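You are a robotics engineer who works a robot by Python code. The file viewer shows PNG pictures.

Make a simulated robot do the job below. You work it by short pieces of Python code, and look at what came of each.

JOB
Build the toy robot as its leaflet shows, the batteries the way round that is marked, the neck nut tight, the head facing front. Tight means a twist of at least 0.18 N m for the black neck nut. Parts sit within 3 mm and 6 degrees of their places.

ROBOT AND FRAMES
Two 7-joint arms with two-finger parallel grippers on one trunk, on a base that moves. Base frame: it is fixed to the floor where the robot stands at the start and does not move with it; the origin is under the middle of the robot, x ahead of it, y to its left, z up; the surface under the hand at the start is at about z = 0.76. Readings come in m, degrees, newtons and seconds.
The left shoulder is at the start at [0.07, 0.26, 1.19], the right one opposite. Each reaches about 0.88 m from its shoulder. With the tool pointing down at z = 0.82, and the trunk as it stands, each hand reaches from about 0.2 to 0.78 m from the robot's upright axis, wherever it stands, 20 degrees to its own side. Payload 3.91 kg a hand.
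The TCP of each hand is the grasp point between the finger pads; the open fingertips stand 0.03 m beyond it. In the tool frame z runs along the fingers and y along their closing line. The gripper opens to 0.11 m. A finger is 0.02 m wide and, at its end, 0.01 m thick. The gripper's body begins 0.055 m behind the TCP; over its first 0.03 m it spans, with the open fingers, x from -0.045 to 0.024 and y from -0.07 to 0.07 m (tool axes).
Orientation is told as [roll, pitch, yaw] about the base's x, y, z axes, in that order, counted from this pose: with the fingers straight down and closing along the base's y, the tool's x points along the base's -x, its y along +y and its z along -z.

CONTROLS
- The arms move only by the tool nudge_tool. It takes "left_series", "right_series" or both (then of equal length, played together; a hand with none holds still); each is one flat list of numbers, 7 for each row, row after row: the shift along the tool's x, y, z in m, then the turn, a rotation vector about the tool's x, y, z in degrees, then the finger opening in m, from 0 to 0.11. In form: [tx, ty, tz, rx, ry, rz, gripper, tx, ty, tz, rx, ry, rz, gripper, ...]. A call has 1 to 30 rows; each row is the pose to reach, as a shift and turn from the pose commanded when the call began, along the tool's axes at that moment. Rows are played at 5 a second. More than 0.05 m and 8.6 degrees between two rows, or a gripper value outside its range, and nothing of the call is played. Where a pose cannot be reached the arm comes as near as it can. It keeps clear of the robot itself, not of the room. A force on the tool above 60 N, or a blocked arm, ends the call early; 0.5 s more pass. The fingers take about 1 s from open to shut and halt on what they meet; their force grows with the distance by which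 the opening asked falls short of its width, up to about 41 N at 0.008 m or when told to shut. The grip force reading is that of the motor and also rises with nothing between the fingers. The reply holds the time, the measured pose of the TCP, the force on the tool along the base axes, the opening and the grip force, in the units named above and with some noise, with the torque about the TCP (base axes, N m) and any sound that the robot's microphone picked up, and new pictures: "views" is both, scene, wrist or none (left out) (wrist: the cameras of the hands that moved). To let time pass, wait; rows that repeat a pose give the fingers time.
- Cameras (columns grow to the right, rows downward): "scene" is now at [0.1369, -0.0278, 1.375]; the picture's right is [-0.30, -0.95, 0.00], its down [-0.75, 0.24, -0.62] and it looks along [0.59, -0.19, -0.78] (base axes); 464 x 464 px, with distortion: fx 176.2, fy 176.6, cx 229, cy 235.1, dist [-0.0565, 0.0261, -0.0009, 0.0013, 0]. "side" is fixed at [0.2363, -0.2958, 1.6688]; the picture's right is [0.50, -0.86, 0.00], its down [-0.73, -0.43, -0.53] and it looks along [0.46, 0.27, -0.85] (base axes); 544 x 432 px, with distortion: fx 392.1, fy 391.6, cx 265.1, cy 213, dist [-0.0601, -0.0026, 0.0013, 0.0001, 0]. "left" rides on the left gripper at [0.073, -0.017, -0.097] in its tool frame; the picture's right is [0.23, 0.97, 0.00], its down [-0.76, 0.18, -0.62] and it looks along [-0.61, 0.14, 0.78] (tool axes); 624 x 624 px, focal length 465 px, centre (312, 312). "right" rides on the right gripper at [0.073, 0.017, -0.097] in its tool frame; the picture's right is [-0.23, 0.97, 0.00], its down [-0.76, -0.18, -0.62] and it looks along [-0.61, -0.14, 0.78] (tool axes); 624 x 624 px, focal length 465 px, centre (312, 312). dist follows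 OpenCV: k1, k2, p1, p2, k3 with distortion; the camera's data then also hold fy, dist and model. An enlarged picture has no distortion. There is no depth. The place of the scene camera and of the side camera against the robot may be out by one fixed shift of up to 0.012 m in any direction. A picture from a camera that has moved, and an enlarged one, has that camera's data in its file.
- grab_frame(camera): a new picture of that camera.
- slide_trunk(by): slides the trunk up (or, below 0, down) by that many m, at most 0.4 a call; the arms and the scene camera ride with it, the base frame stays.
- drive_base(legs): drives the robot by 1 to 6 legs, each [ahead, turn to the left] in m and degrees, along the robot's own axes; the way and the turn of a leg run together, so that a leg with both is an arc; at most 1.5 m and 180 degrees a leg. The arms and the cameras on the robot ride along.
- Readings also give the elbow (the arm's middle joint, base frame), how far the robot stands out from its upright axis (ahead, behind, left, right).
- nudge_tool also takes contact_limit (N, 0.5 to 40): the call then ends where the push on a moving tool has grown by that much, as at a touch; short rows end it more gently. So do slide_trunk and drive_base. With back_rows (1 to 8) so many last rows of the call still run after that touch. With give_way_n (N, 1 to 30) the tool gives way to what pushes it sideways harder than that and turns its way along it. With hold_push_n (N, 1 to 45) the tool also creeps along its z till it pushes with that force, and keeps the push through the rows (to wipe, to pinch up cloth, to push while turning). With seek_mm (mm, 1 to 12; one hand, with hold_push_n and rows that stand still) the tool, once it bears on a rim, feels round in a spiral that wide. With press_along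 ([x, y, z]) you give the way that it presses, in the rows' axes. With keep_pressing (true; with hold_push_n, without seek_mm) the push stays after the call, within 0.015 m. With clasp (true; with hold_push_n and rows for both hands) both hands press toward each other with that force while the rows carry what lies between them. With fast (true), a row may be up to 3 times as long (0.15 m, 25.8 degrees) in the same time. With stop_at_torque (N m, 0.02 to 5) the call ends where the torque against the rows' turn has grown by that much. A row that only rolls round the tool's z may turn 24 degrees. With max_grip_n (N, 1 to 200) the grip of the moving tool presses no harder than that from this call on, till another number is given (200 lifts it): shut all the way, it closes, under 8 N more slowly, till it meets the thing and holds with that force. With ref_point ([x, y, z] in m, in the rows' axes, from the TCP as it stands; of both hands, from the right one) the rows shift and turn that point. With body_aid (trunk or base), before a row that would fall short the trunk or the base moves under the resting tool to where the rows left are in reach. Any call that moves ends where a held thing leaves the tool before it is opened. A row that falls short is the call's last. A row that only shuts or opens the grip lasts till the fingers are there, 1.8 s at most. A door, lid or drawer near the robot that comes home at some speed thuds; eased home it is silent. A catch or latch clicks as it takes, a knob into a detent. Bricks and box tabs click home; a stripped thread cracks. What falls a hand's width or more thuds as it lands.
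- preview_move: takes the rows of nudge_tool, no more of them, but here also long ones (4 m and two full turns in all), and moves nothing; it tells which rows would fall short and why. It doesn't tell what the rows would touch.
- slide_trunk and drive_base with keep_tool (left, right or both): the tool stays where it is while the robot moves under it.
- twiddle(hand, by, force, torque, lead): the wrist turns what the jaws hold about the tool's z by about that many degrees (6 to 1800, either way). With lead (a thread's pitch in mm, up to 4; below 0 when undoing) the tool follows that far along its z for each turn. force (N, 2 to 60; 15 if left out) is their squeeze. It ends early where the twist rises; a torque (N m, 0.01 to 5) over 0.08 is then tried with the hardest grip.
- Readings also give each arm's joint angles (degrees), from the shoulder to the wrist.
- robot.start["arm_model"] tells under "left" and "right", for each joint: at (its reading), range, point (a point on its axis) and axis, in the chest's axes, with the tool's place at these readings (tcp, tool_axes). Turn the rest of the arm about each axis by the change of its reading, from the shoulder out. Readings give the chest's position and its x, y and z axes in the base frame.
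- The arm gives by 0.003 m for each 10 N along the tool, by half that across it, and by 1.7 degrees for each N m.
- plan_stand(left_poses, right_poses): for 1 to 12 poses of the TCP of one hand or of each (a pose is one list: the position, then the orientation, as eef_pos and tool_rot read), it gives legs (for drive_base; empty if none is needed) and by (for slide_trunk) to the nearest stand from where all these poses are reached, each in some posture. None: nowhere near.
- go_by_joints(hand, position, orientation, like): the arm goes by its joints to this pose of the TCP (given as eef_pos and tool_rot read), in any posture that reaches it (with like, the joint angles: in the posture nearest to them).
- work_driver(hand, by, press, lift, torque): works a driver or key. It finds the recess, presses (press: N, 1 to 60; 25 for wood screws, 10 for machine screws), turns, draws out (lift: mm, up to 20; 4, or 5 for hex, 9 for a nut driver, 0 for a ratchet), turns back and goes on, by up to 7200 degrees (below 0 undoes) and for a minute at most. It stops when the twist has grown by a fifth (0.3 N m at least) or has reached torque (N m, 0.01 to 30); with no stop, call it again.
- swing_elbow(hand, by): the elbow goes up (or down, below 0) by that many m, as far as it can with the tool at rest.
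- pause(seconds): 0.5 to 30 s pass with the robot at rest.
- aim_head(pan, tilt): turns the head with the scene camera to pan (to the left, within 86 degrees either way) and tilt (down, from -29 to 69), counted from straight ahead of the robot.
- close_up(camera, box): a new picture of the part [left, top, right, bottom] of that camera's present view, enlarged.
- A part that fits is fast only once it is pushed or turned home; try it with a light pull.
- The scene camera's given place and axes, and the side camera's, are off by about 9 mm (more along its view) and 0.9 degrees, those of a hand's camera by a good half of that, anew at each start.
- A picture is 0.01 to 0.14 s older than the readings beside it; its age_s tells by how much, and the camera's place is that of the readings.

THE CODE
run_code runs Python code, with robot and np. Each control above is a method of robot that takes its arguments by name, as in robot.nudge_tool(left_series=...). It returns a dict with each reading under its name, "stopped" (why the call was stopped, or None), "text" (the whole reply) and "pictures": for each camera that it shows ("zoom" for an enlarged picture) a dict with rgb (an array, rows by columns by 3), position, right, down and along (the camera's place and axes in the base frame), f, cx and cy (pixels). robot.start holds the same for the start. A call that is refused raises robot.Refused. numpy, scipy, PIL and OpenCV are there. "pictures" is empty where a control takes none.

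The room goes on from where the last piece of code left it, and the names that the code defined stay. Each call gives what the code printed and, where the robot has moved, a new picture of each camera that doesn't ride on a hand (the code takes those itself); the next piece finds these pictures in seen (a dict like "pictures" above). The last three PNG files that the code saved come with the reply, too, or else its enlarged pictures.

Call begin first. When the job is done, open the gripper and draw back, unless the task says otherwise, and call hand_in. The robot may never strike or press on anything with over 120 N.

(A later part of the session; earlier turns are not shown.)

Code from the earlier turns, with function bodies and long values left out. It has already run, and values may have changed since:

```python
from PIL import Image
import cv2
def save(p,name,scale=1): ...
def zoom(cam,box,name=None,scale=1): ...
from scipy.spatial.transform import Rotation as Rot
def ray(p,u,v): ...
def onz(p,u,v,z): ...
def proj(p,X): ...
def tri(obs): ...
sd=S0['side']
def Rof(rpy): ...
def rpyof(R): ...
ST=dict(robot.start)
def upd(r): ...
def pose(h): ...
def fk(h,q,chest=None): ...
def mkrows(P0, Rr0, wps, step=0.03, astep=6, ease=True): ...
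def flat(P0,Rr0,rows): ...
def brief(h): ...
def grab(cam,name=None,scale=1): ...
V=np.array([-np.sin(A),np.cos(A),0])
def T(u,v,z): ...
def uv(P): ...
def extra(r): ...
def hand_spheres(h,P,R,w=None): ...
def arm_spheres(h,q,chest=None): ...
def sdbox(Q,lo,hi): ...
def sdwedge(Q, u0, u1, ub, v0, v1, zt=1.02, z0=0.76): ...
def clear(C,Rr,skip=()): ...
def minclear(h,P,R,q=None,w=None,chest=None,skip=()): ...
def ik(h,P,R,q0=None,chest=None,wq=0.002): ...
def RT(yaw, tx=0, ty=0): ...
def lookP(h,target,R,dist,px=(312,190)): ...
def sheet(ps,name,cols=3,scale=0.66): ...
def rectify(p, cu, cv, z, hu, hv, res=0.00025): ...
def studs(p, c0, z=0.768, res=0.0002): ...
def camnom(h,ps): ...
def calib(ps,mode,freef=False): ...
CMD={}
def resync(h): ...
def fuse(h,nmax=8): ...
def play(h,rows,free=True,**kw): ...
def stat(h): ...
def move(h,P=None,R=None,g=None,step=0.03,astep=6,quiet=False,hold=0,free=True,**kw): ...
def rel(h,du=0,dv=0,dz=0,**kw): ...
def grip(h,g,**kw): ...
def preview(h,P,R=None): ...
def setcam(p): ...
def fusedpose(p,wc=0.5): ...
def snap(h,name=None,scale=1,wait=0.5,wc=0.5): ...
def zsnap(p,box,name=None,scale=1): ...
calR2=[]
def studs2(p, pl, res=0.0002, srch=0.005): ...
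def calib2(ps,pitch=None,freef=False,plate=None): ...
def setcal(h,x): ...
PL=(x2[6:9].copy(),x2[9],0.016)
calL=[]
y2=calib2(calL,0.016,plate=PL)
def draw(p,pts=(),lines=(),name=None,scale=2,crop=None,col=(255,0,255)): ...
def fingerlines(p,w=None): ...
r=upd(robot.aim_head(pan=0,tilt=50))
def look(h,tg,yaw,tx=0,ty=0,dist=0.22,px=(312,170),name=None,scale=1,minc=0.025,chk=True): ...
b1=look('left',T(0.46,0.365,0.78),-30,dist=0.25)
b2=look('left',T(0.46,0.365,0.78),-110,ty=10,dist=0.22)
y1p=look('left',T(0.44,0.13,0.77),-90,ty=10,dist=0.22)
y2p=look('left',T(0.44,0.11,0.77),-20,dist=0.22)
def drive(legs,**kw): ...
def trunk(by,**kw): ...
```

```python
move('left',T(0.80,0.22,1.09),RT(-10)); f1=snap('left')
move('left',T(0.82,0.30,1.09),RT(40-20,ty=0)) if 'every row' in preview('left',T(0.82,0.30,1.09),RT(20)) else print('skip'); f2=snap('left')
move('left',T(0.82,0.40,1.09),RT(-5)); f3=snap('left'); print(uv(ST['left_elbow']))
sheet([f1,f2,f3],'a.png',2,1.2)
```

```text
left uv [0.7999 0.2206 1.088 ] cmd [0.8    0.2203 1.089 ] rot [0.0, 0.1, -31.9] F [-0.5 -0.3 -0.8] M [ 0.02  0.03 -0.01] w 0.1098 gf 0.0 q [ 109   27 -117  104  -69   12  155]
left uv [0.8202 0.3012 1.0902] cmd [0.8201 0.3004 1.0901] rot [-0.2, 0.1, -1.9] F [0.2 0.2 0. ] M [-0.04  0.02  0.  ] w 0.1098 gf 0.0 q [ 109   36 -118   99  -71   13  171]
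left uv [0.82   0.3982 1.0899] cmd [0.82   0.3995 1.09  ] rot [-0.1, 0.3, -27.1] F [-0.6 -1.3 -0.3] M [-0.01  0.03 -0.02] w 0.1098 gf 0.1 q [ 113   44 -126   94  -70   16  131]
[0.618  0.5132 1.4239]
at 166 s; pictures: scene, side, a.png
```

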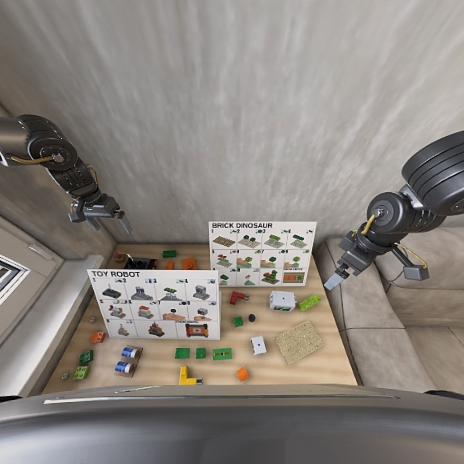

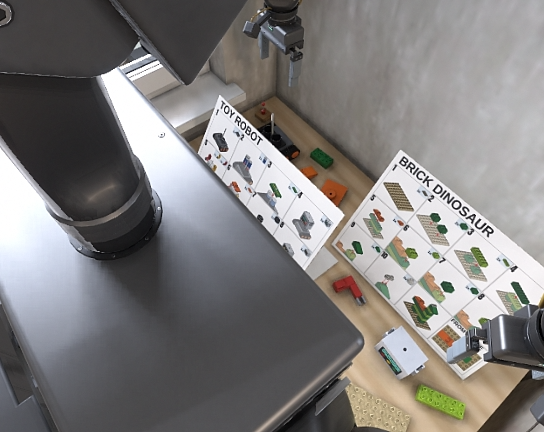

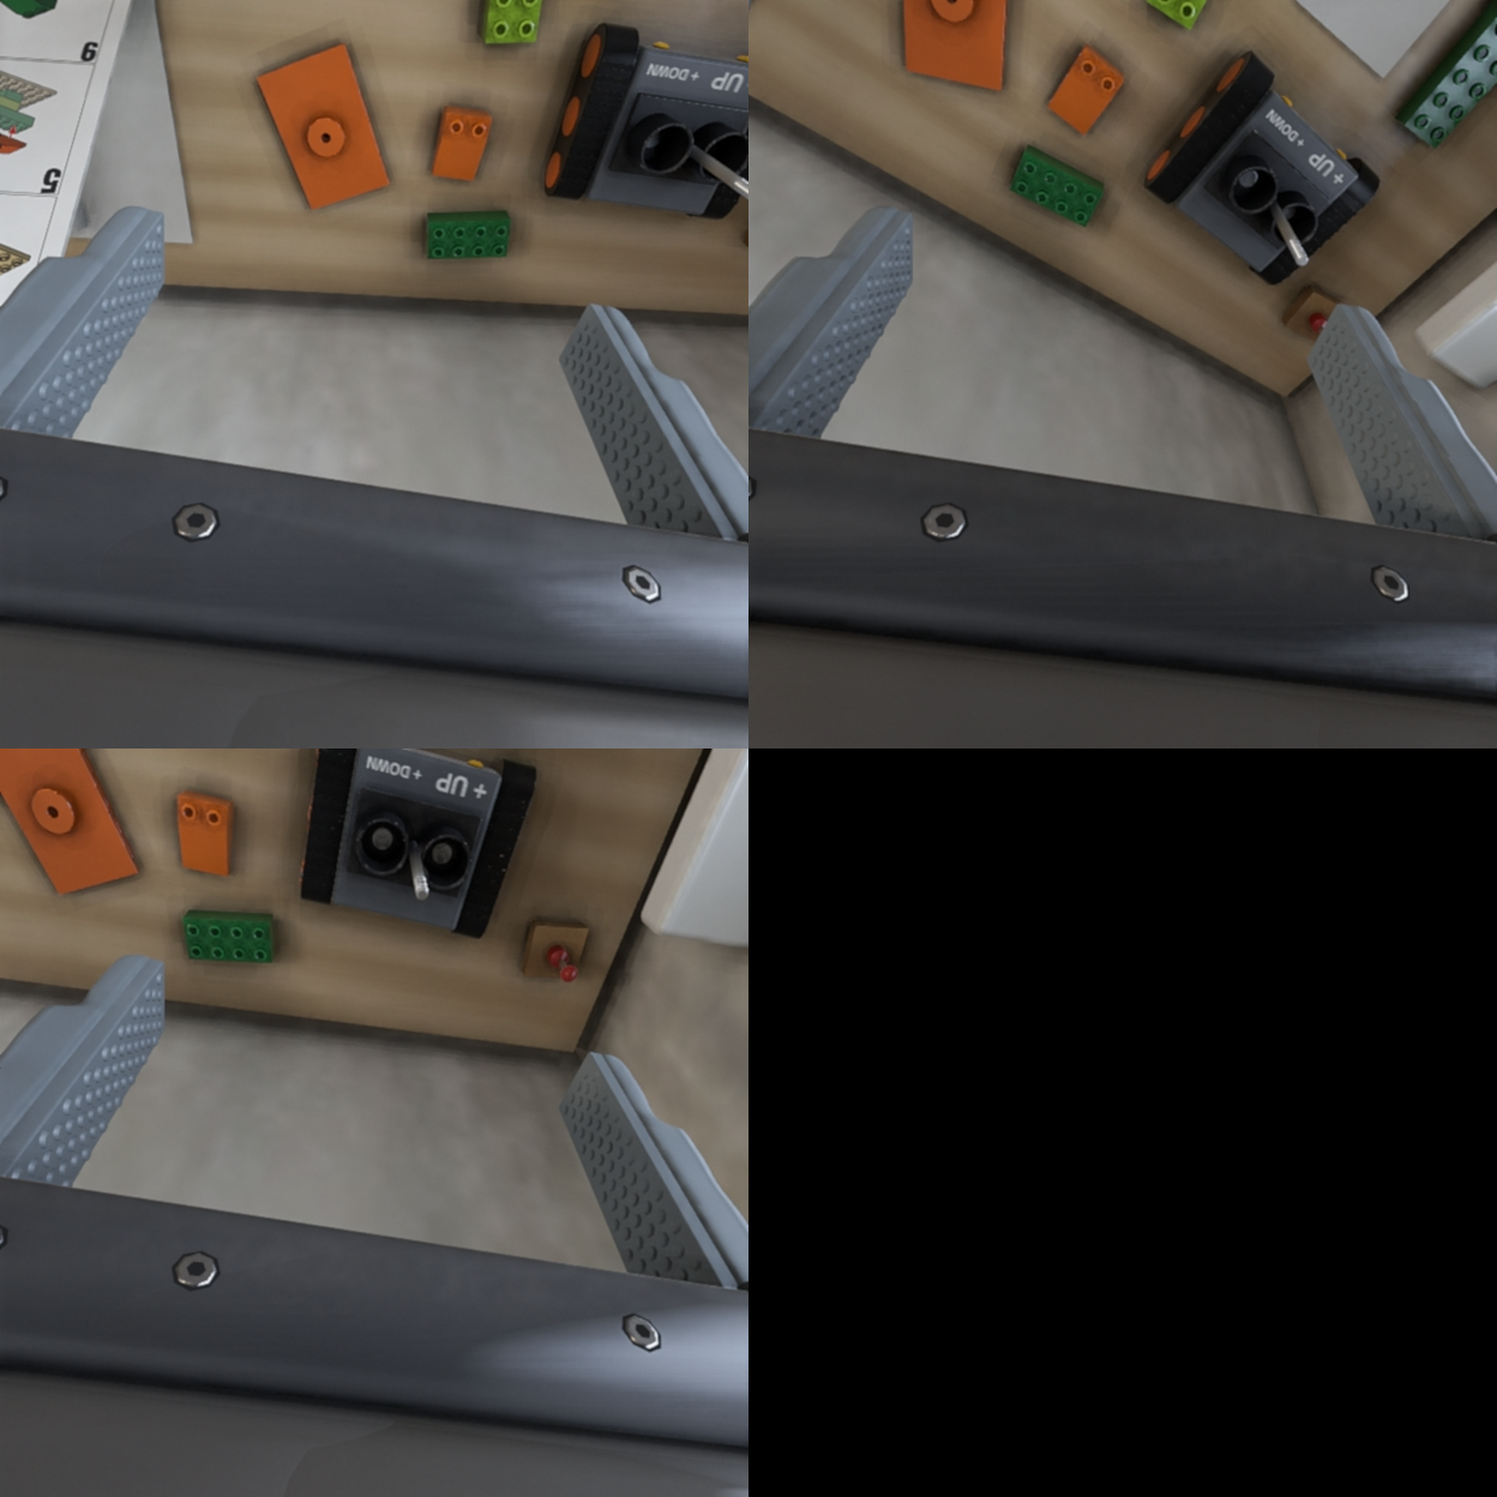

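```python
def zat(p,X,half,name=None,scale=1):
    c=proj(p,X)[0]; x0=min(max(c[0]-half,0),624-2*half); y0=min(max(c[1]-half,0),624-2*half)
    return zsnap(p,[x0,y0,x0+2*half,y0+2*half],name,scale)
move('left',T(0.80,0.41,1.08),RT(-5),quiet=True); g1=snap('left'); g1z=zat(g1,T(0.87,0.47,0.82),150,'a.png',2)
move('left',T(0.80,0.27,1.08),RT(15),quiet=True); g2=snap('left'); g2z=zat(g2,T(0.87,0.47,0.82),150,'b.png',2)
print({k:v for k,v in g2z.items() if k in('f','cx','cy')})
```

```text
{'f': 966.4, 'cx': -20.8, 'cy': 413.1}
at 169 s; pictures: scene, side, a.png, b.png
```

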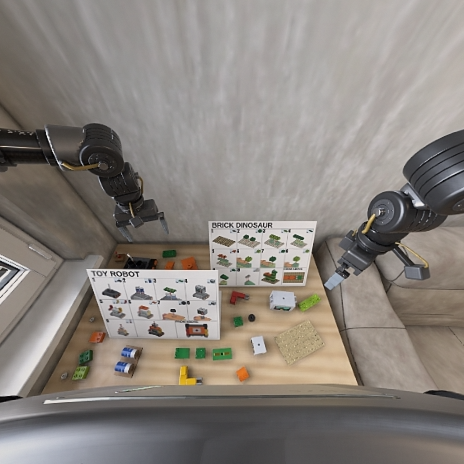

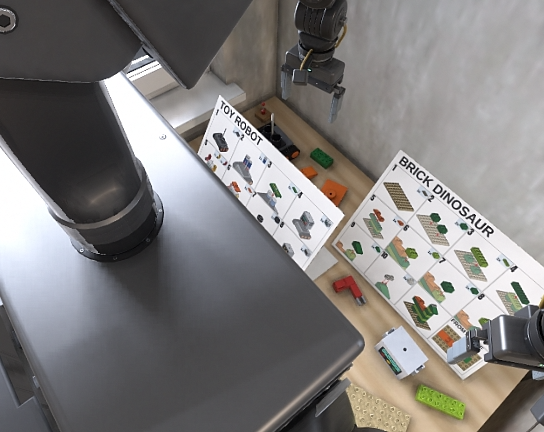

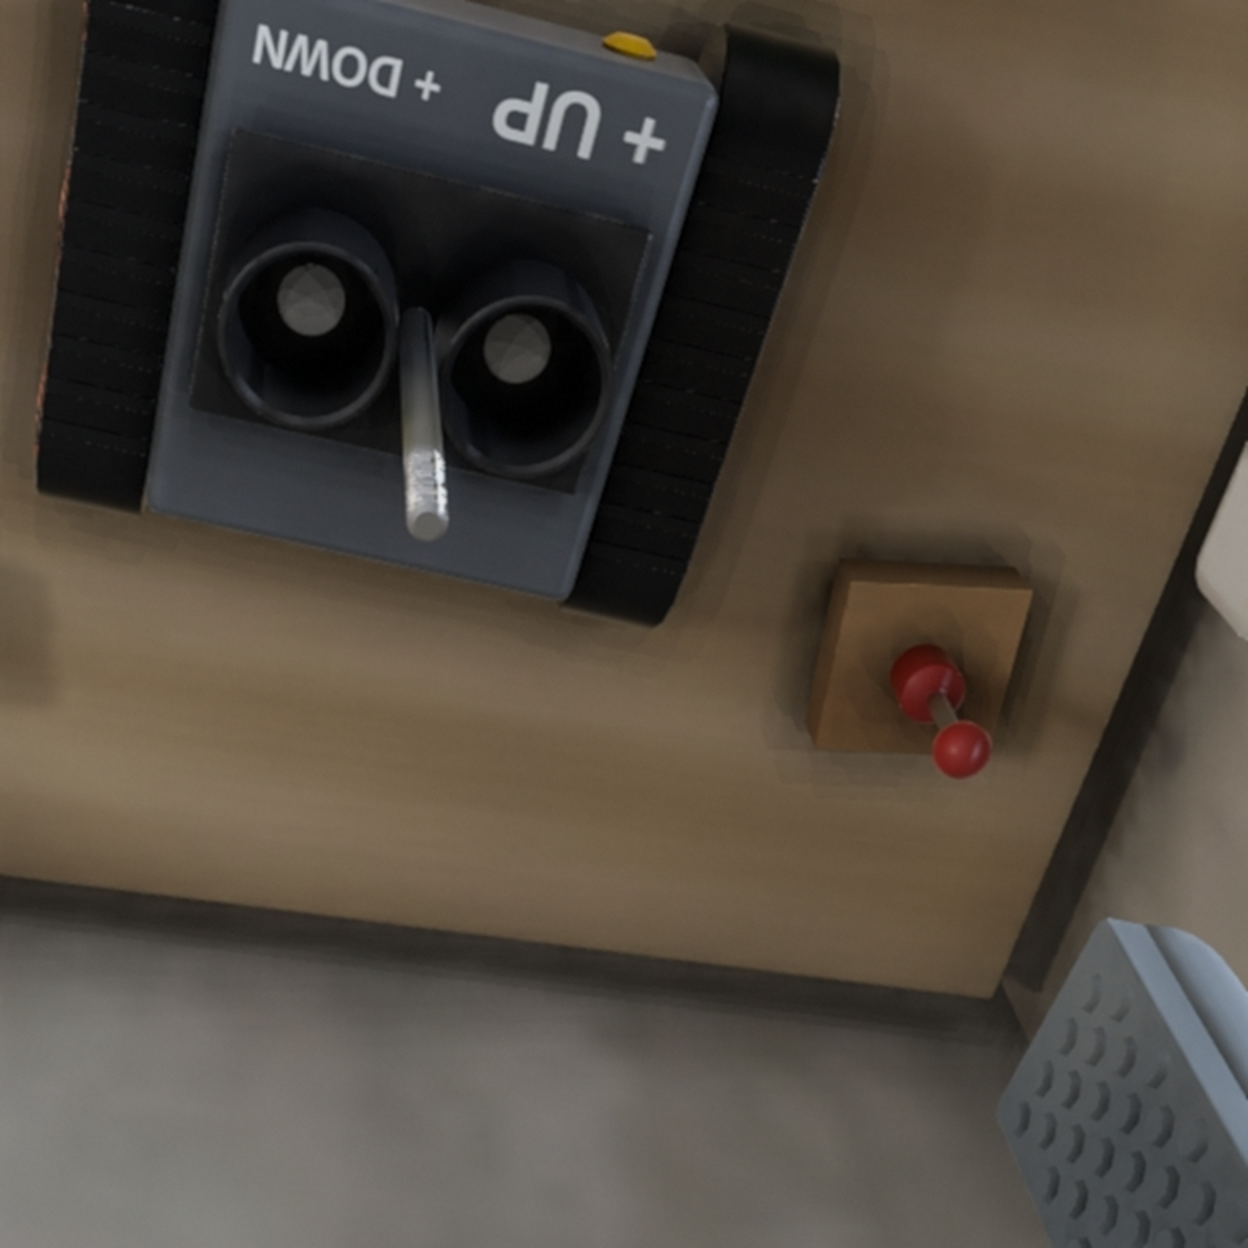

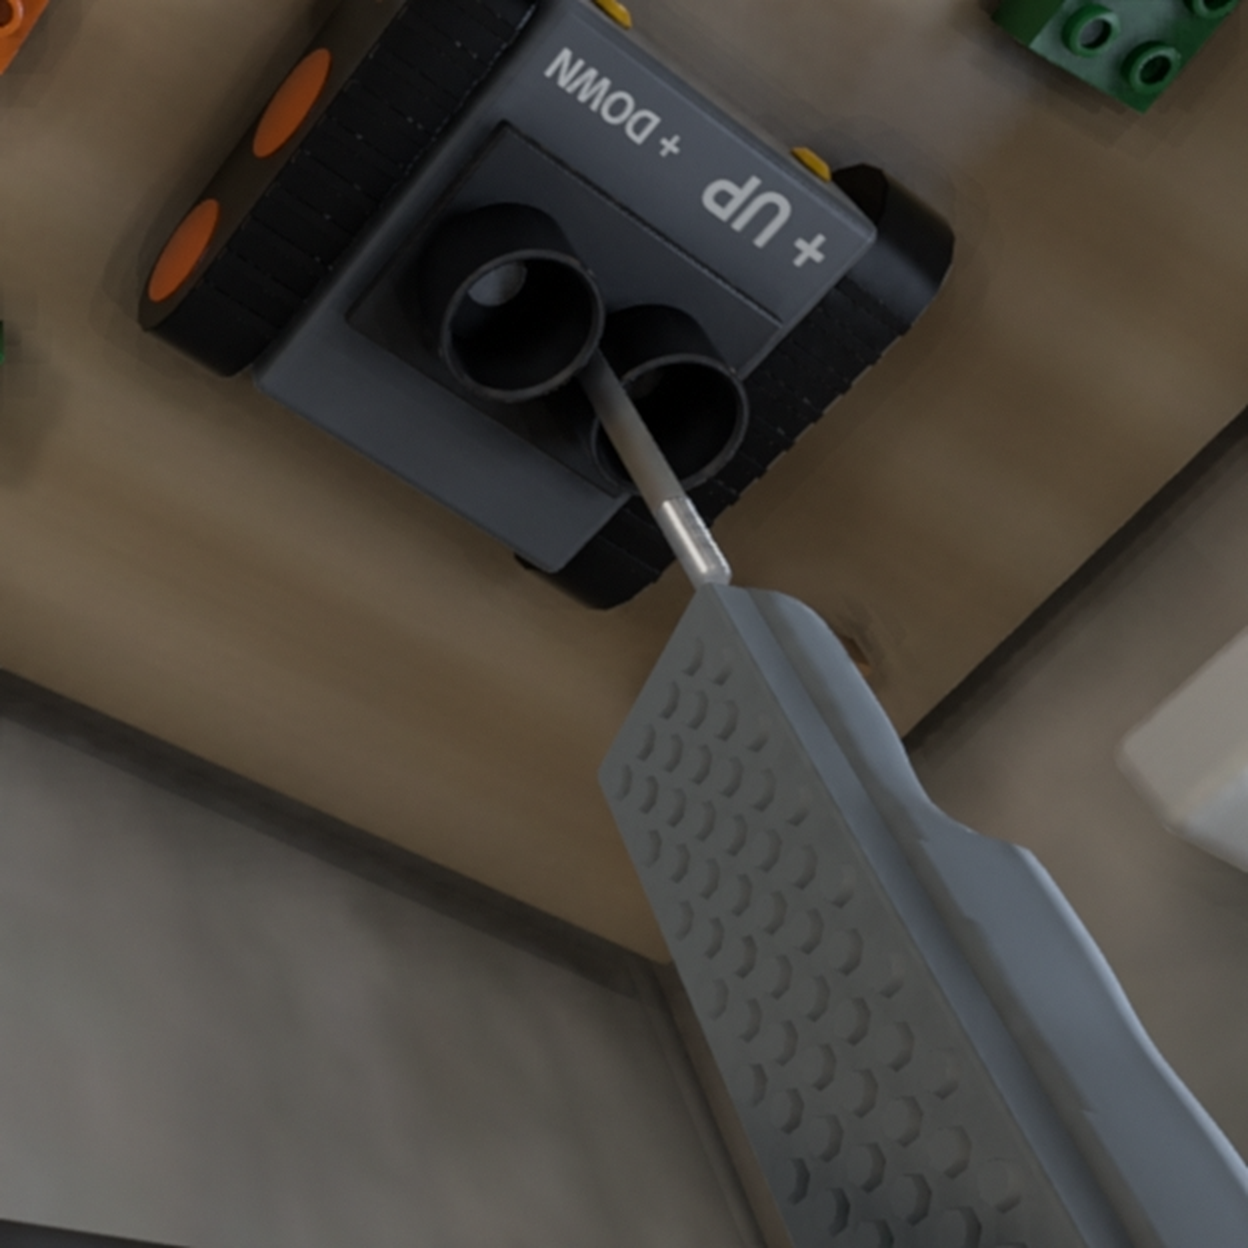

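```python
def T2(*obs,s=2,lab=''):
    o=[]
    for ob in obs:
        k=ob[3] if len(ob)>3 else s
        o.append((ob[0],ob[1]/k,ob[2]/k))
    X,e=tri(o); print(lab,uv(X),np.round(np.array(e)*1000,1)); return X
tip=T2((g1z,427,525),(g2z,715,578),(f2,1301-749,260,1.2),(f1,770,205,1.2))
tip=T2((g1z,427,525),(g2z,715,578),(f2,1301-749,260,1.2),lab='tip')
T2((g1z,424,455),(g2z,673,503),lab='thread start')
cR=T2((g1z,308,335),(g2z,521,326),lab='cup DOWN')
cL=T2((g1z,524,386),(g2z,670,427),lab='cup UP')
T2((g1z,311,300),(g2z,497,281),lab='cup bottom')
p1=T2((g1z,234,131),(g2z,505,122),lab='plinth FR')
p2=T2((g1z,651,234),(g2z,783,325),lab='plinth FL')
p3=T2((g1z,191,405),(g2z,347,318),lab='plinth BR')
p4=T2((g1z,575,492),(g2z,617,497),lab='plinth BL')
T2((g1z,717,97),(g2z,877,233),lab='deck FL');T2((g1z,568,599),(g2z,553,572),lab='deck BL');T2((g1z,150,509),(g2z,254,381),lab='deck BR')
T2((g1z,645,141),(g2z,808,250),lab='plus');T2((g1z,428,85),(g2z,670,147),lab='plus2')
T2((g1z,992,997),(f2,1287-749,397,1.2),lab='table corner')
T2((g1z,961,749),(f3,568,972-749,1.2),(sd,230+316/7.77,85+122/7.77,1),lab='ant ball')
print(uv(onz(g1z,961/2,749/2,0.825)))
for a in [(848,580),(1032,590),(816,746)]: print(uv(onz(g1z,a[0]/2,a[1]/2,0.775)))
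T2((g1z,1198,580),(g2z,1118,757),(f2,1418-749,332,1.2),lab='sill corner')
print('leaf back',uv(onz(f2,(1383-749)/1.2,78/1.2,0.762)),uv(onz(f1,191/1.2,242/1.2,0.762)))
T2((f1,326,138,1.2),(f3,53,812-749,1.2),(f2,953-749,3,1.2),lab='orange hole')
for a in [(257,76),(345,44),(388,185),(312,208)]: print(uv(onz(f1,a[0]/1.2,a[1]/1.2,0.766)))
```

```text
[0.8241 0.4209 0.9083] [0.6 1.6 1.9 2.7]
tip [0.8249 0.4216 0.9043] [0.6 0.8 0.6]
thread start [0.8237 0.4215 0.8803] [0.1 0.1]
cup DOWN [0.823  0.4022 0.8286] [0. 0.]
cup UP [0.8256 0.4408 0.8305] [0. 0.]
cup bottom [0.8229 0.4022 0.807 ] [0.1 0.1]
plinth FR [0.7977 0.3854 0.8032] [0.2 0.2]
plinth FL [0.8037 0.4614 0.8041] [0.1 0.1]
plinth BR [0.8455 0.3819 0.8026] [0.4 0.4]
plinth BL [0.8513 0.4577 0.8038] [0.1 0.1]
deck FL [0.7814 0.469  0.7966] [0.4 0.4]
deck BL [0.8758 0.4621 0.7959] [0.1 0.1]
deck BR [0.8688 0.3752 0.7959] [0.6 0.6]
plus [0.79   0.4577 0.7989] [0.1 0.1]
plus2 [0.7866 0.418  0.8005] [0. 0.]
table corner [0.9779 0.598  0.7629] [0. 0.]
ant ball [0.8761 0.5208 0.8636] [10.6  8.1 18.6]
[0.8841 0.5418 0.825 ]
[0.8714 0.5246 0.775 ]
[0.8679 0.5646 0.775 ]
[0.9103 0.5289 0.775 ]
sill corner [0.833  0.5587 0.8566] [0.5 0.8 1.1]
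leaf back [0.7276 0.4505 0.762 ] [0.9354 0.0732 0.762 ]
orange hole [0.8437 0.1865 0.7768] [1.4 1.3 2.6]
[0.808  0.1379 0.766 ]
[0.7858 0.1973 0.766 ]
[0.8775 0.2321 0.766 ]
[0.899  0.1739 0.766 ]
at 169 s; pictures: none, as the robot has not moved
```

```python
def grid(p,cu,cv,z,hu,hv,res=0.00025,tick=0.01,name=None):
    im,back=rectify(p,cu,cv,z,hu,hv,res); im=np.ascontiguousarray(im)
    for k in range(int(np.ceil((cu-hu)/tick)),int((cu+hu)/tick)+1):
        i=int(round((cu+hu-k*tick)/res)); cv2.line(im,(0,i),(8,i),(255,0,255),1); cv2.putText(im,f'{k*tick:.3f}',(10,i+4),0,0.38,(255,0,255),1,cv2.LINE_AA)
        for l in range(int(np.ceil((cv-hv)/tick)),int(np.floor((cv+hv)/tick))+1):
            j=int(round((cv+hv-l*tick)/res)); cv2.drawMarker(im,(j,i),(255,0,255),cv2.MARKER_CROSS,3,1)
    for l in range(int(np.ceil((cv-hv)/tick)),int(np.floor((cv+hv)/tick))+1):
        j=int(round((cv+hv-l*tick)/res)); cv2.putText(im,f'{l*tick*1000:.0f}',(j-12,12),0,0.38,(255,0,255),1,cv2.LINE_AA)
    if name: save(im,name)
    return im
grid(b1,0.47,0.33,0.762,0.11,0.16,0.0003,0.02,'a.png');grid(y2p,0.47,0.15,0.762,0.11,0.16,0.0003,0.02,'b.png');
r=upd(robot.aim_head(pan=75,tilt=25)); w1=r['pictures']['scene']; save(w1,'c.png',2)
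```

```text
at 171 s; pictures: scene, side, a.png, b.png, c.png
```

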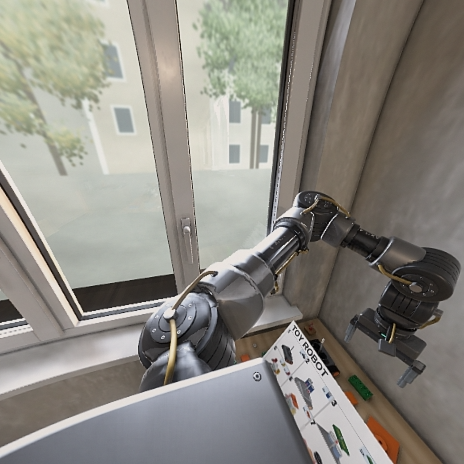

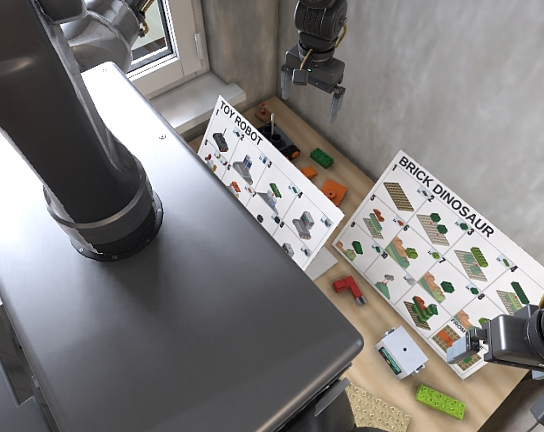

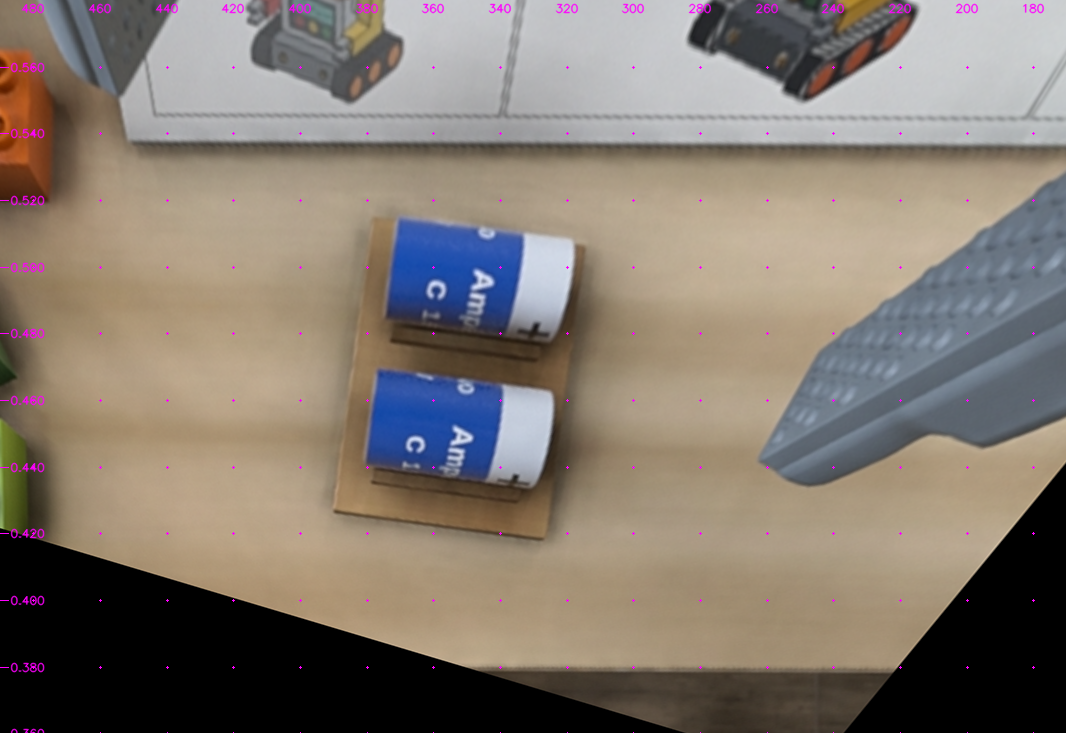

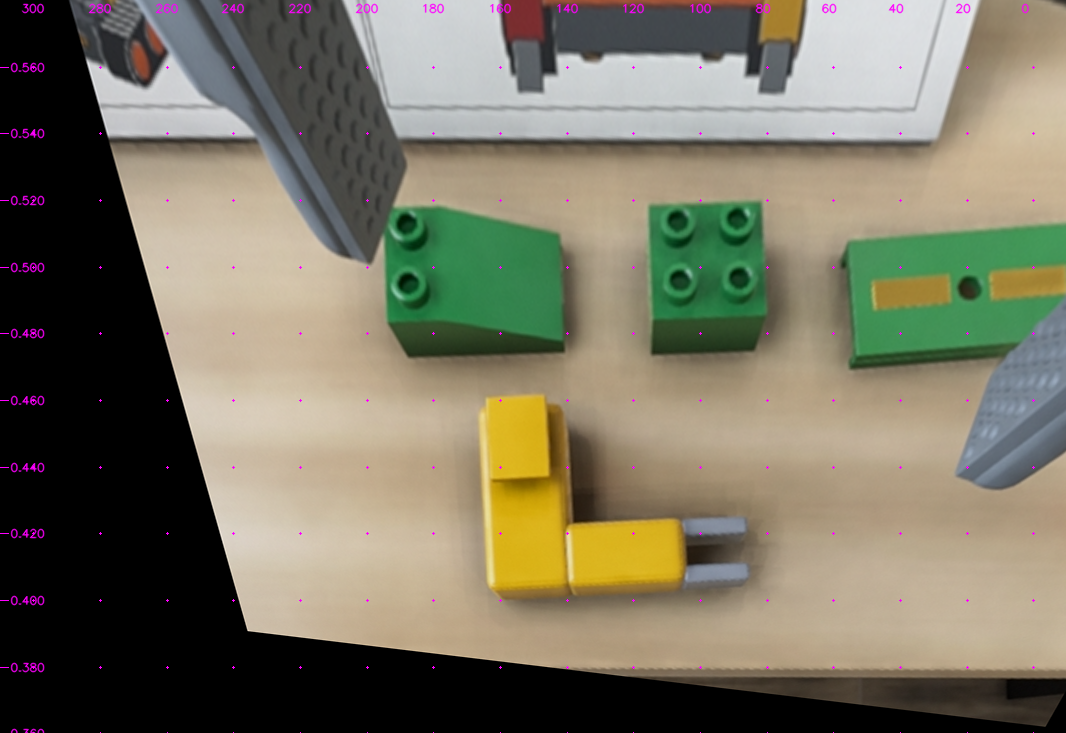

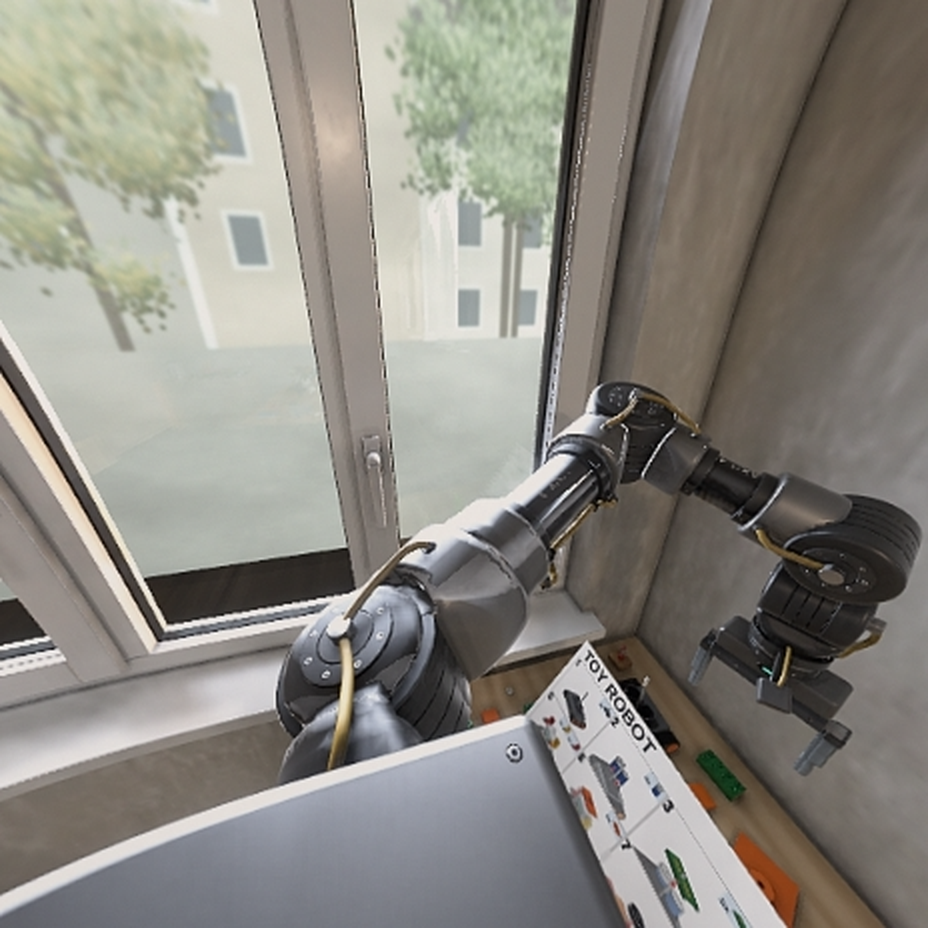

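```python
print(uv(onz(w1,565/2,590/2,0.857)),uv(onz(w1,200/2,668/2,0.857)),uv(onz(w1,603/2,627/2,0.857)),uv(onz(w1,100/2,758/2,0.857)))
o,d=ray(w1,375/2,458/2); print([uv(o+d*(vv-o@V)/(d@V)) for vv in(0.62,0.66,0.70)])
ZT=0.762
ENV={'table':lambda Q:sdbox(Q,[0.379,-0.45,0.72],[1.0,0.62,ZT]),
 'back':lambda Q:0.982-Q[:,0],
 'wall':lambda Q:np.minimum(np.minimum(sdbox(Q,[0.80,0.605,0],[2,2,3]),sdbox(Q,[-2,0.605,0],[2,2,0.86])),0.67-Q[:,1]),
 'handle':lambda Q:sdbox(Q,[0.42,0.62,1.05],[0.52,0.7,1.35]),
 'sill':lambda Q:sdbox(Q,[-1,0.555,0.82],[0.835,0.8,0.86]),
 'toyleaf':lambda Q:sdwedge(Q,0.537,0.712,0.728,0.025,0.456,1.025,ZT),
 'dinoleaf':lambda Q:sdwedge(Q,0.735,0.918,0.936,-0.36,0.076,1.025,ZT)}
def chest_at(u,v,hd,z):
    return T(u,v,z),Rot.from_euler('z',hd-22,degrees=True).as_matrix()
qs=np.array([95,40,-115,85,-70,5,50.])
for bu,bv,hd in [(0.28,0,0),(0.33,0,0),(0.30,0.03,-10),(0.33,0.05,0)]:
  for cz in (1.25,1.32,1.40):
    ch=chest_at(bu,bv,hd,cz); out=[]
    for z in(0.86,1.10):
        P=T(0.824,0.42,z);R=RT(-94);q,e1,e2=ik('left',P,R,qs,ch)
        out.append(f"z{z} e{e1:.1f} {q.round().astype(int)} {minclear('left',P,R,q,0.04,ch)}")
    print(bu,bv,hd,cz,*out,sep=' ; ')
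```

```text
[0.827  0.7424 0.857 ] [-0.0601  0.7278  0.857 ] [0.8526 0.6062 0.857 ] [-0.1573  0.5879  0.857 ]
[array([0.3615, 0.62  , 1.35  ]), array([0.3617, 0.66  , 1.3335]), array([0.3618, 0.7   , 1.317 ])]
0.28 ; 0 ; 0 ; 1.25 ; z0.86 e0.0 [  90   45 -119   82  -61    4   34] hand toyleaf 0.032 arm toyleaf 0.067 ; z1.1 e0.0 [ 120   46 -120   89  -83   21   35] hand wall 0.078 arm handle 0.074
0.28 ; 0 ; 0 ; 1.32 ; z0.86 e0.0 [  82   41 -121   74  -54    4   31] hand toyleaf 0.032 arm toyleaf 0.067 ; z1.1 e0.0 [ 109   48 -114   90  -80   13   36] hand wall 0.078 arm handle 0.077
0.28 ; 0 ; 0 ; 1.4 ; z0.86 e0.0 [  73   35 -123   60  -45    7   28] hand toyleaf 0.032 arm toyleaf 0.067 ; z1.1 e0.0 [ 100   48 -117   88  -71    8   36] hand wall 0.078 arm wall 0.083
0.33 ; 0 ; 0 ; 1.25 ; z0.86 e0.0 [  90   52 -118   95  -62   -2   38] hand toyleaf 0.032 arm wall 0.065 ; z1.1 e0.0 [ 124   52 -121  103  -83   19   42] hand wall 0.078 arm wall 0.063
0.33 ; 0 ; 0 ; 1.32 ; z0.86 e0.0 [  82   48 -120   87  -53   -3   35] hand toyleaf 0.032 arm toyleaf 0.067 ; z1.1 e0.0 [ 110   55 -113  103  -82   10   43] hand wall 0.078 arm wall 0.052
0.33 ; 0 ; 0 ; 1.4 ; z0.86 e0.0 [  73   42 -122   75  -44   -2   31] hand toyleaf 0.032 arm toyleaf 0.067 ; z1.1 e0.0 [ 101   54 -115  101  -73    3   42] hand wall 0.078 arm wall 0.054
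0.3 ; 0.03 ; -10 ; 1.25 ; z0.86 e0.0 [  91   62 -119   99  -62   -4   42] hand toyleaf 0.032 arm wall 0.05 ; z1.1 e0.0 [ 134   60 -131  108  -83   19   47] hand wall 0.078 arm wall 0.047
0.3 ; 0.03 ; -10 ; 1.32 ; z0.86 e0.0 [  82   58 -121   92  -52   -5   39] hand toyleaf 0.032 arm toyleaf 0.067 ; z1.1 e0.0 [ 116   65 -118  108  -83    9   47] hand wall 0.078 arm wall 0.036
0.3 ; 0.03 ; -10 ; 1.4 ; z0.86 e0.0 [  71   51 -122   80  -42   -4   36] hand toyleaf 0.032 arm toyleaf 0.067 ; z1.1 e0.0 [ 102   65 -115  105  -75    1   46] hand wall 0.078 arm wall 0.037
0.33 ; 0.05 ; 0 ; 1.25 ; z0.86 e0.0 [  90   47 -117   98  -63   -4   46] hand toyleaf 0.032 arm wall 0.037 ; z1.1 e0.0 [ 121   48 -115  107  -83   19   51] hand wall 0.078 arm wall 0.032
0.33 ; 0.05 ; 0 ; 1.32 ; z0.86 e0.0 [  81   44 -119   90  -55   -6   42] hand toyleaf 0.032 arm wall 0.053 ; z1.1 e0.0 [ 110   50 -111  107  -80   10   52] hand wall 0.078 arm wall 0.024
0.33 ; 0.05 ; 0 ; 1.4 ; z0.86 e0.0 [  72   38 -121   78  -46   -6   37] hand toyleaf 0.032 arm toyleaf 0.067 ; z1.1 e0.0 [ 100   49 -114  105  -73    2   51] hand wall 0.078 arm wall 0.026
at 171 s; pictures: none, as the robot has not moved
```

```python
ENV['handle']=lambda Q:sdbox(Q,[0.33,0.64,1.15],[0.39,0.7,1.40])
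ENV['wall']=lambda Q:np.minimum(np.minimum(sdbox(Q,[0.80,0.605,0],[2,2,3]),sdbox(Q,[-2,0.605,0],[2,2,0.86])),0.685-Q[:,1])
def safe(h,P=None,R=None,minc=0.015,skip=(),**kw):
    P=CMD[h][0] if P is None else P; R=CMD[h][1] if R is None else R
    rows=mkrows(*CMD[h],[(P,R,0)],0.02,5); q=np.array(ST[h+'_joint angles'],float); worst=(9,'')
    for a,b,g in rows:
        q,e1,e2=ik(h,a,b,q)
        for lab,c in (('hand',clear(*hand_spheres(h,a,b,kw.get('g')),skip)),('arm',clear(*arm_spheres(h,q)))):
            k=min(c,key=c.get)
            if c[k]<worst[0]: worst=(c[k],lab+' '+k)
    t=preview(h,P,R)
    if worst[0]<minc or 'every row' not in t: raise Exception(f'NOT SAFE {worst} {t}')
    r=move(h,P,R,**kw)
    if not kw.get('quiet'): print('   planned clearance',worst,'now',minclear(h,*CMD[h],ST[h+'_joint angles']))
    return r
upd(robot.aim_head(pan=25,tilt=50))
TY=-4.3
safe('left',T(0.83,0.40,1.10),RT(TY-90),g=0.09)
safe('left',T(0.826,0.44,0.96)); h1=snap('left'); h1z=zat(h1,T(0.824,0.42,0.85),160,'a.png',2)
safe('left',T(0.826,0.39,0.96)); h2=snap('left'); h2z=zat(h2,T(0.824,0.42,0.85),160,'b.png',2)
```

```text
left uv [0.8285 0.3994 1.1005] cmd [0.8298 0.3999 1.1001] rot [0.0, -0.1, -116.7] F [ 0.2 -0.2 -0.3] M [ 0.03 -0.02  0.01] w 0.0901 gf 0.1 q [ 115   43 -128   92  -69   17   41]
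   planned clearance (0.07, 'hand toyleaf') now hand toyleaf 0.078 arm back 0.104
left uv [0.8271 0.4398 0.9589] cmd [0.8261 0.44   0.9599] rot [0.0, 0.0, -116.5] F [ 0.2 -0.  -0.3] M [-0.03  0.02 -0.03] w 0.0901 gf 0.0 q [  96   46 -125   82  -60    8   33]
   planned clearance (0.039, 'hand toyleaf') now hand toyleaf 0.04 arm wall 0.099
left uv [0.8265 0.3897 0.9584] cmd [0.8261 0.39   0.9598] rot [0.0, 0.1, -116.5] F [-0.7 -0.6 -0.9] M [ 0.02 -0.    0.01] w 0.0901 gf 0.1 q [  95   42 -122   87  -62    5   40]
   planned clearance (0.039, 'hand toyleaf') now hand toyleaf 0.039 arm back 0.109
at 180 s; pictures: scene, side, a.png, b.png
```

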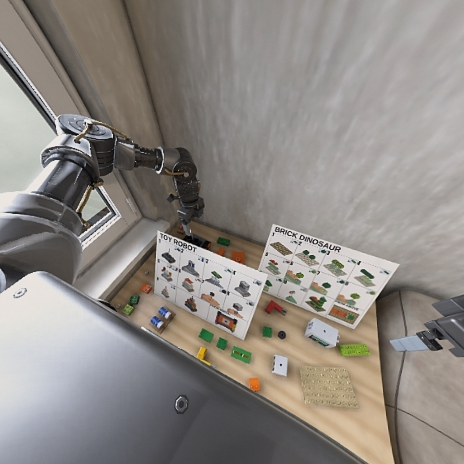

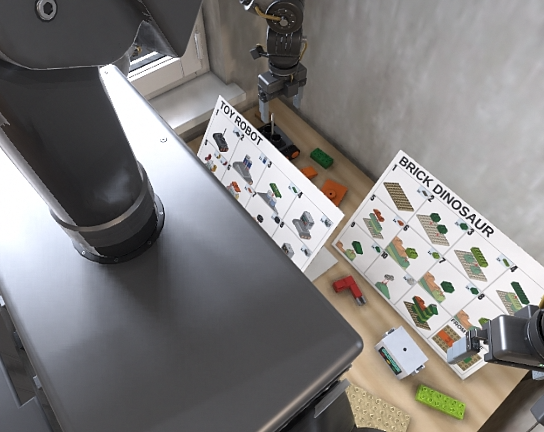

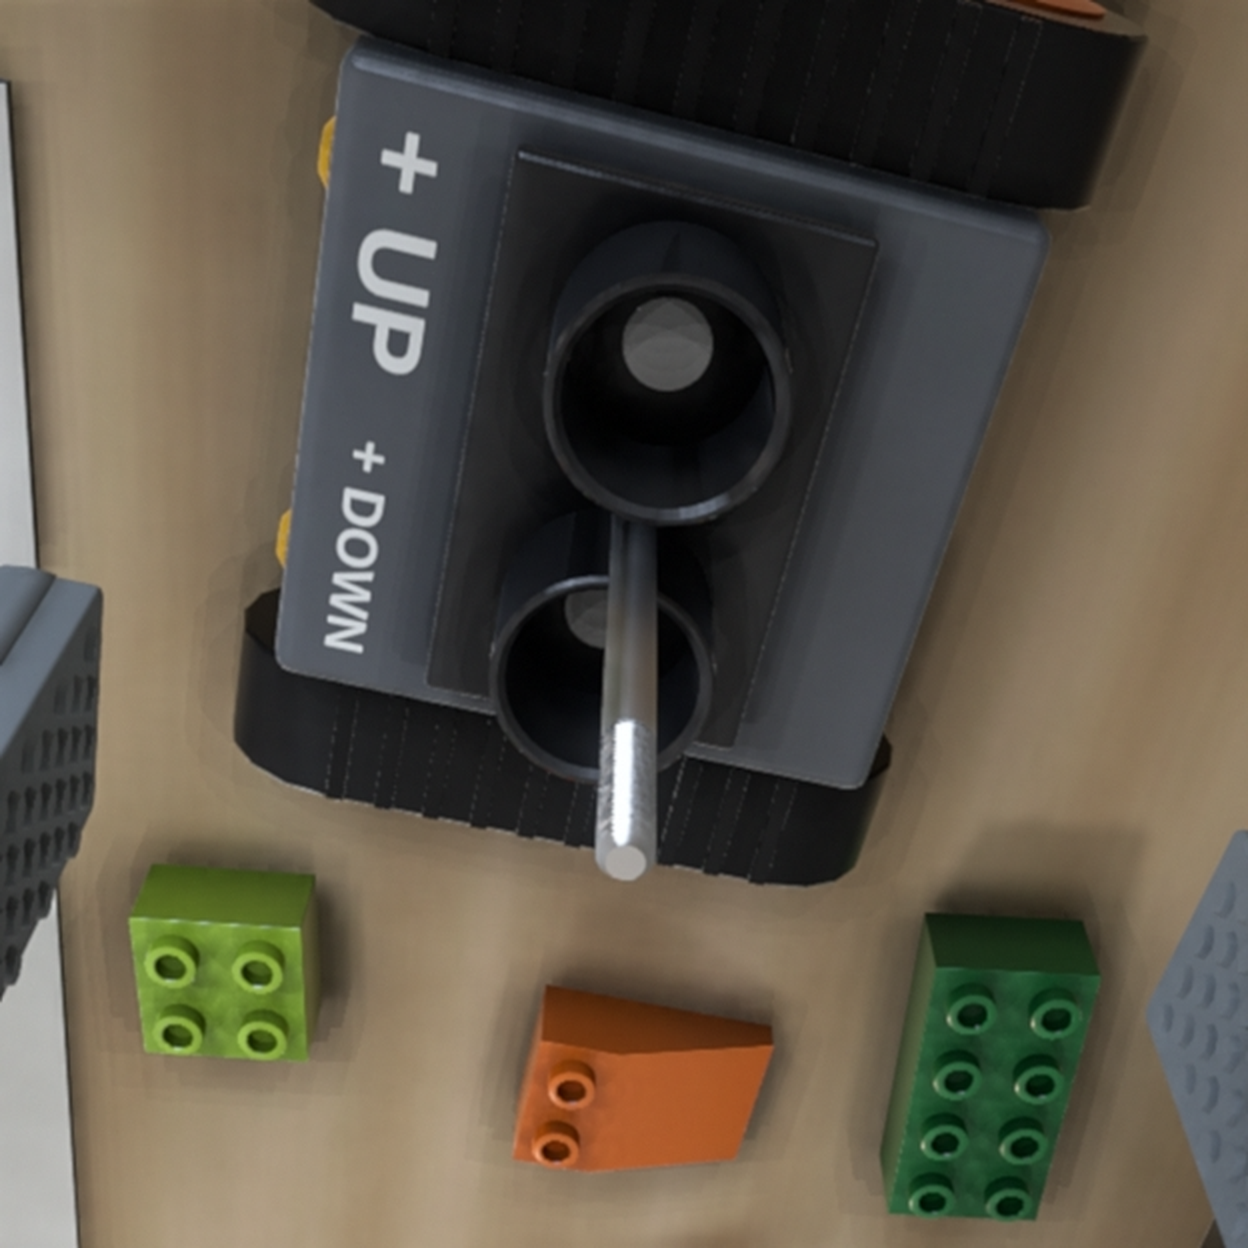

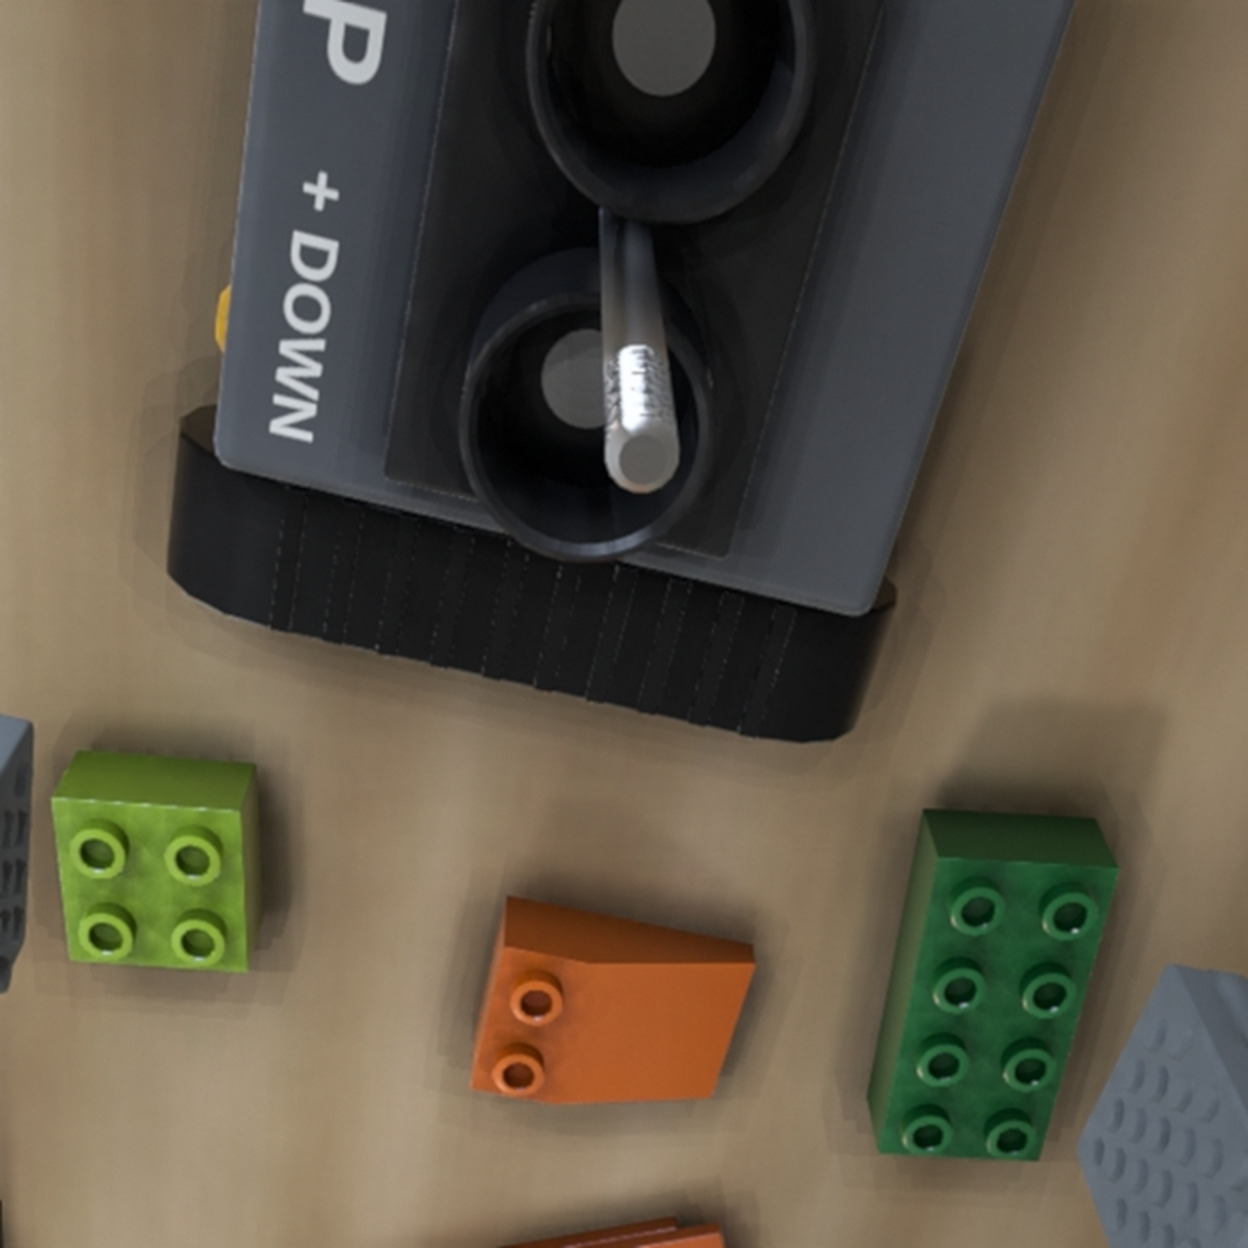

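```python
safe('left',T(0.835,0.39,1.08),quiet=True)
safe('left',T(0.835,0.39,1.08),RT(TY-180),quiet=True)
safe('left',T(0.835,0.39,1.08),RT(TY-270),quiet=True)
safe('left',T(0.823,0.39,0.95)); h3=snap('left'); h3z=zat(h3,T(0.824,0.42,0.85),160,'a.png',2)
tip=T2((h1z,625,862),(h2z,644,459),(g1z,427,525),lab='tip')
T2((h1z,667,344),(h2z,664,40),lab='UP bottom')
T2((h1z,519,153),(g1z,651,234),(g2z,783,325),lab='plinth FL')
T2((h1z,877,243),(g1z,575,492),(g2z,617,497),lab='plinth BL')
T2((h1z,427,684),(h2z,385,479),(g2z,505,122),lab='plinth FR')
T2((h1z,738,747),(h2z,727,557),(g2z,347,318),lab='plinth BR');
```

```text
left uv [0.8236 0.3902 0.9517] cmd [0.8231 0.39   0.9502] rot [0.0, 0.0, 63.6] F [-1.   0.1  0.6] M [ 0.01  0.01 -0.02] w 0.0901 gf 0.1 q [  97   41 -127   87  -58    6 -138]
   planned clearance (0.037, 'hand toyleaf') now hand toyleaf 0.037 arm back 0.11
tip [0.8246 0.4216 0.9073] [0.2 0.3 0.1]
UP bottom [0.8262 0.4406 0.8053] [0.1 0.1]
plinth FL [0.8037 0.4611 0.8048] [0.3 0.3 0.2]
plinth BL [0.8512 0.4574 0.8044] [0.4 0.2 0.3]
plinth FR [0.7975 0.385  0.8041] [0.3 0.1 0.2]
plinth BR [0.8458 0.3815 0.8034] [1.1 0.1 1. ]
at 191 s; pictures: scene, side, a.png
```

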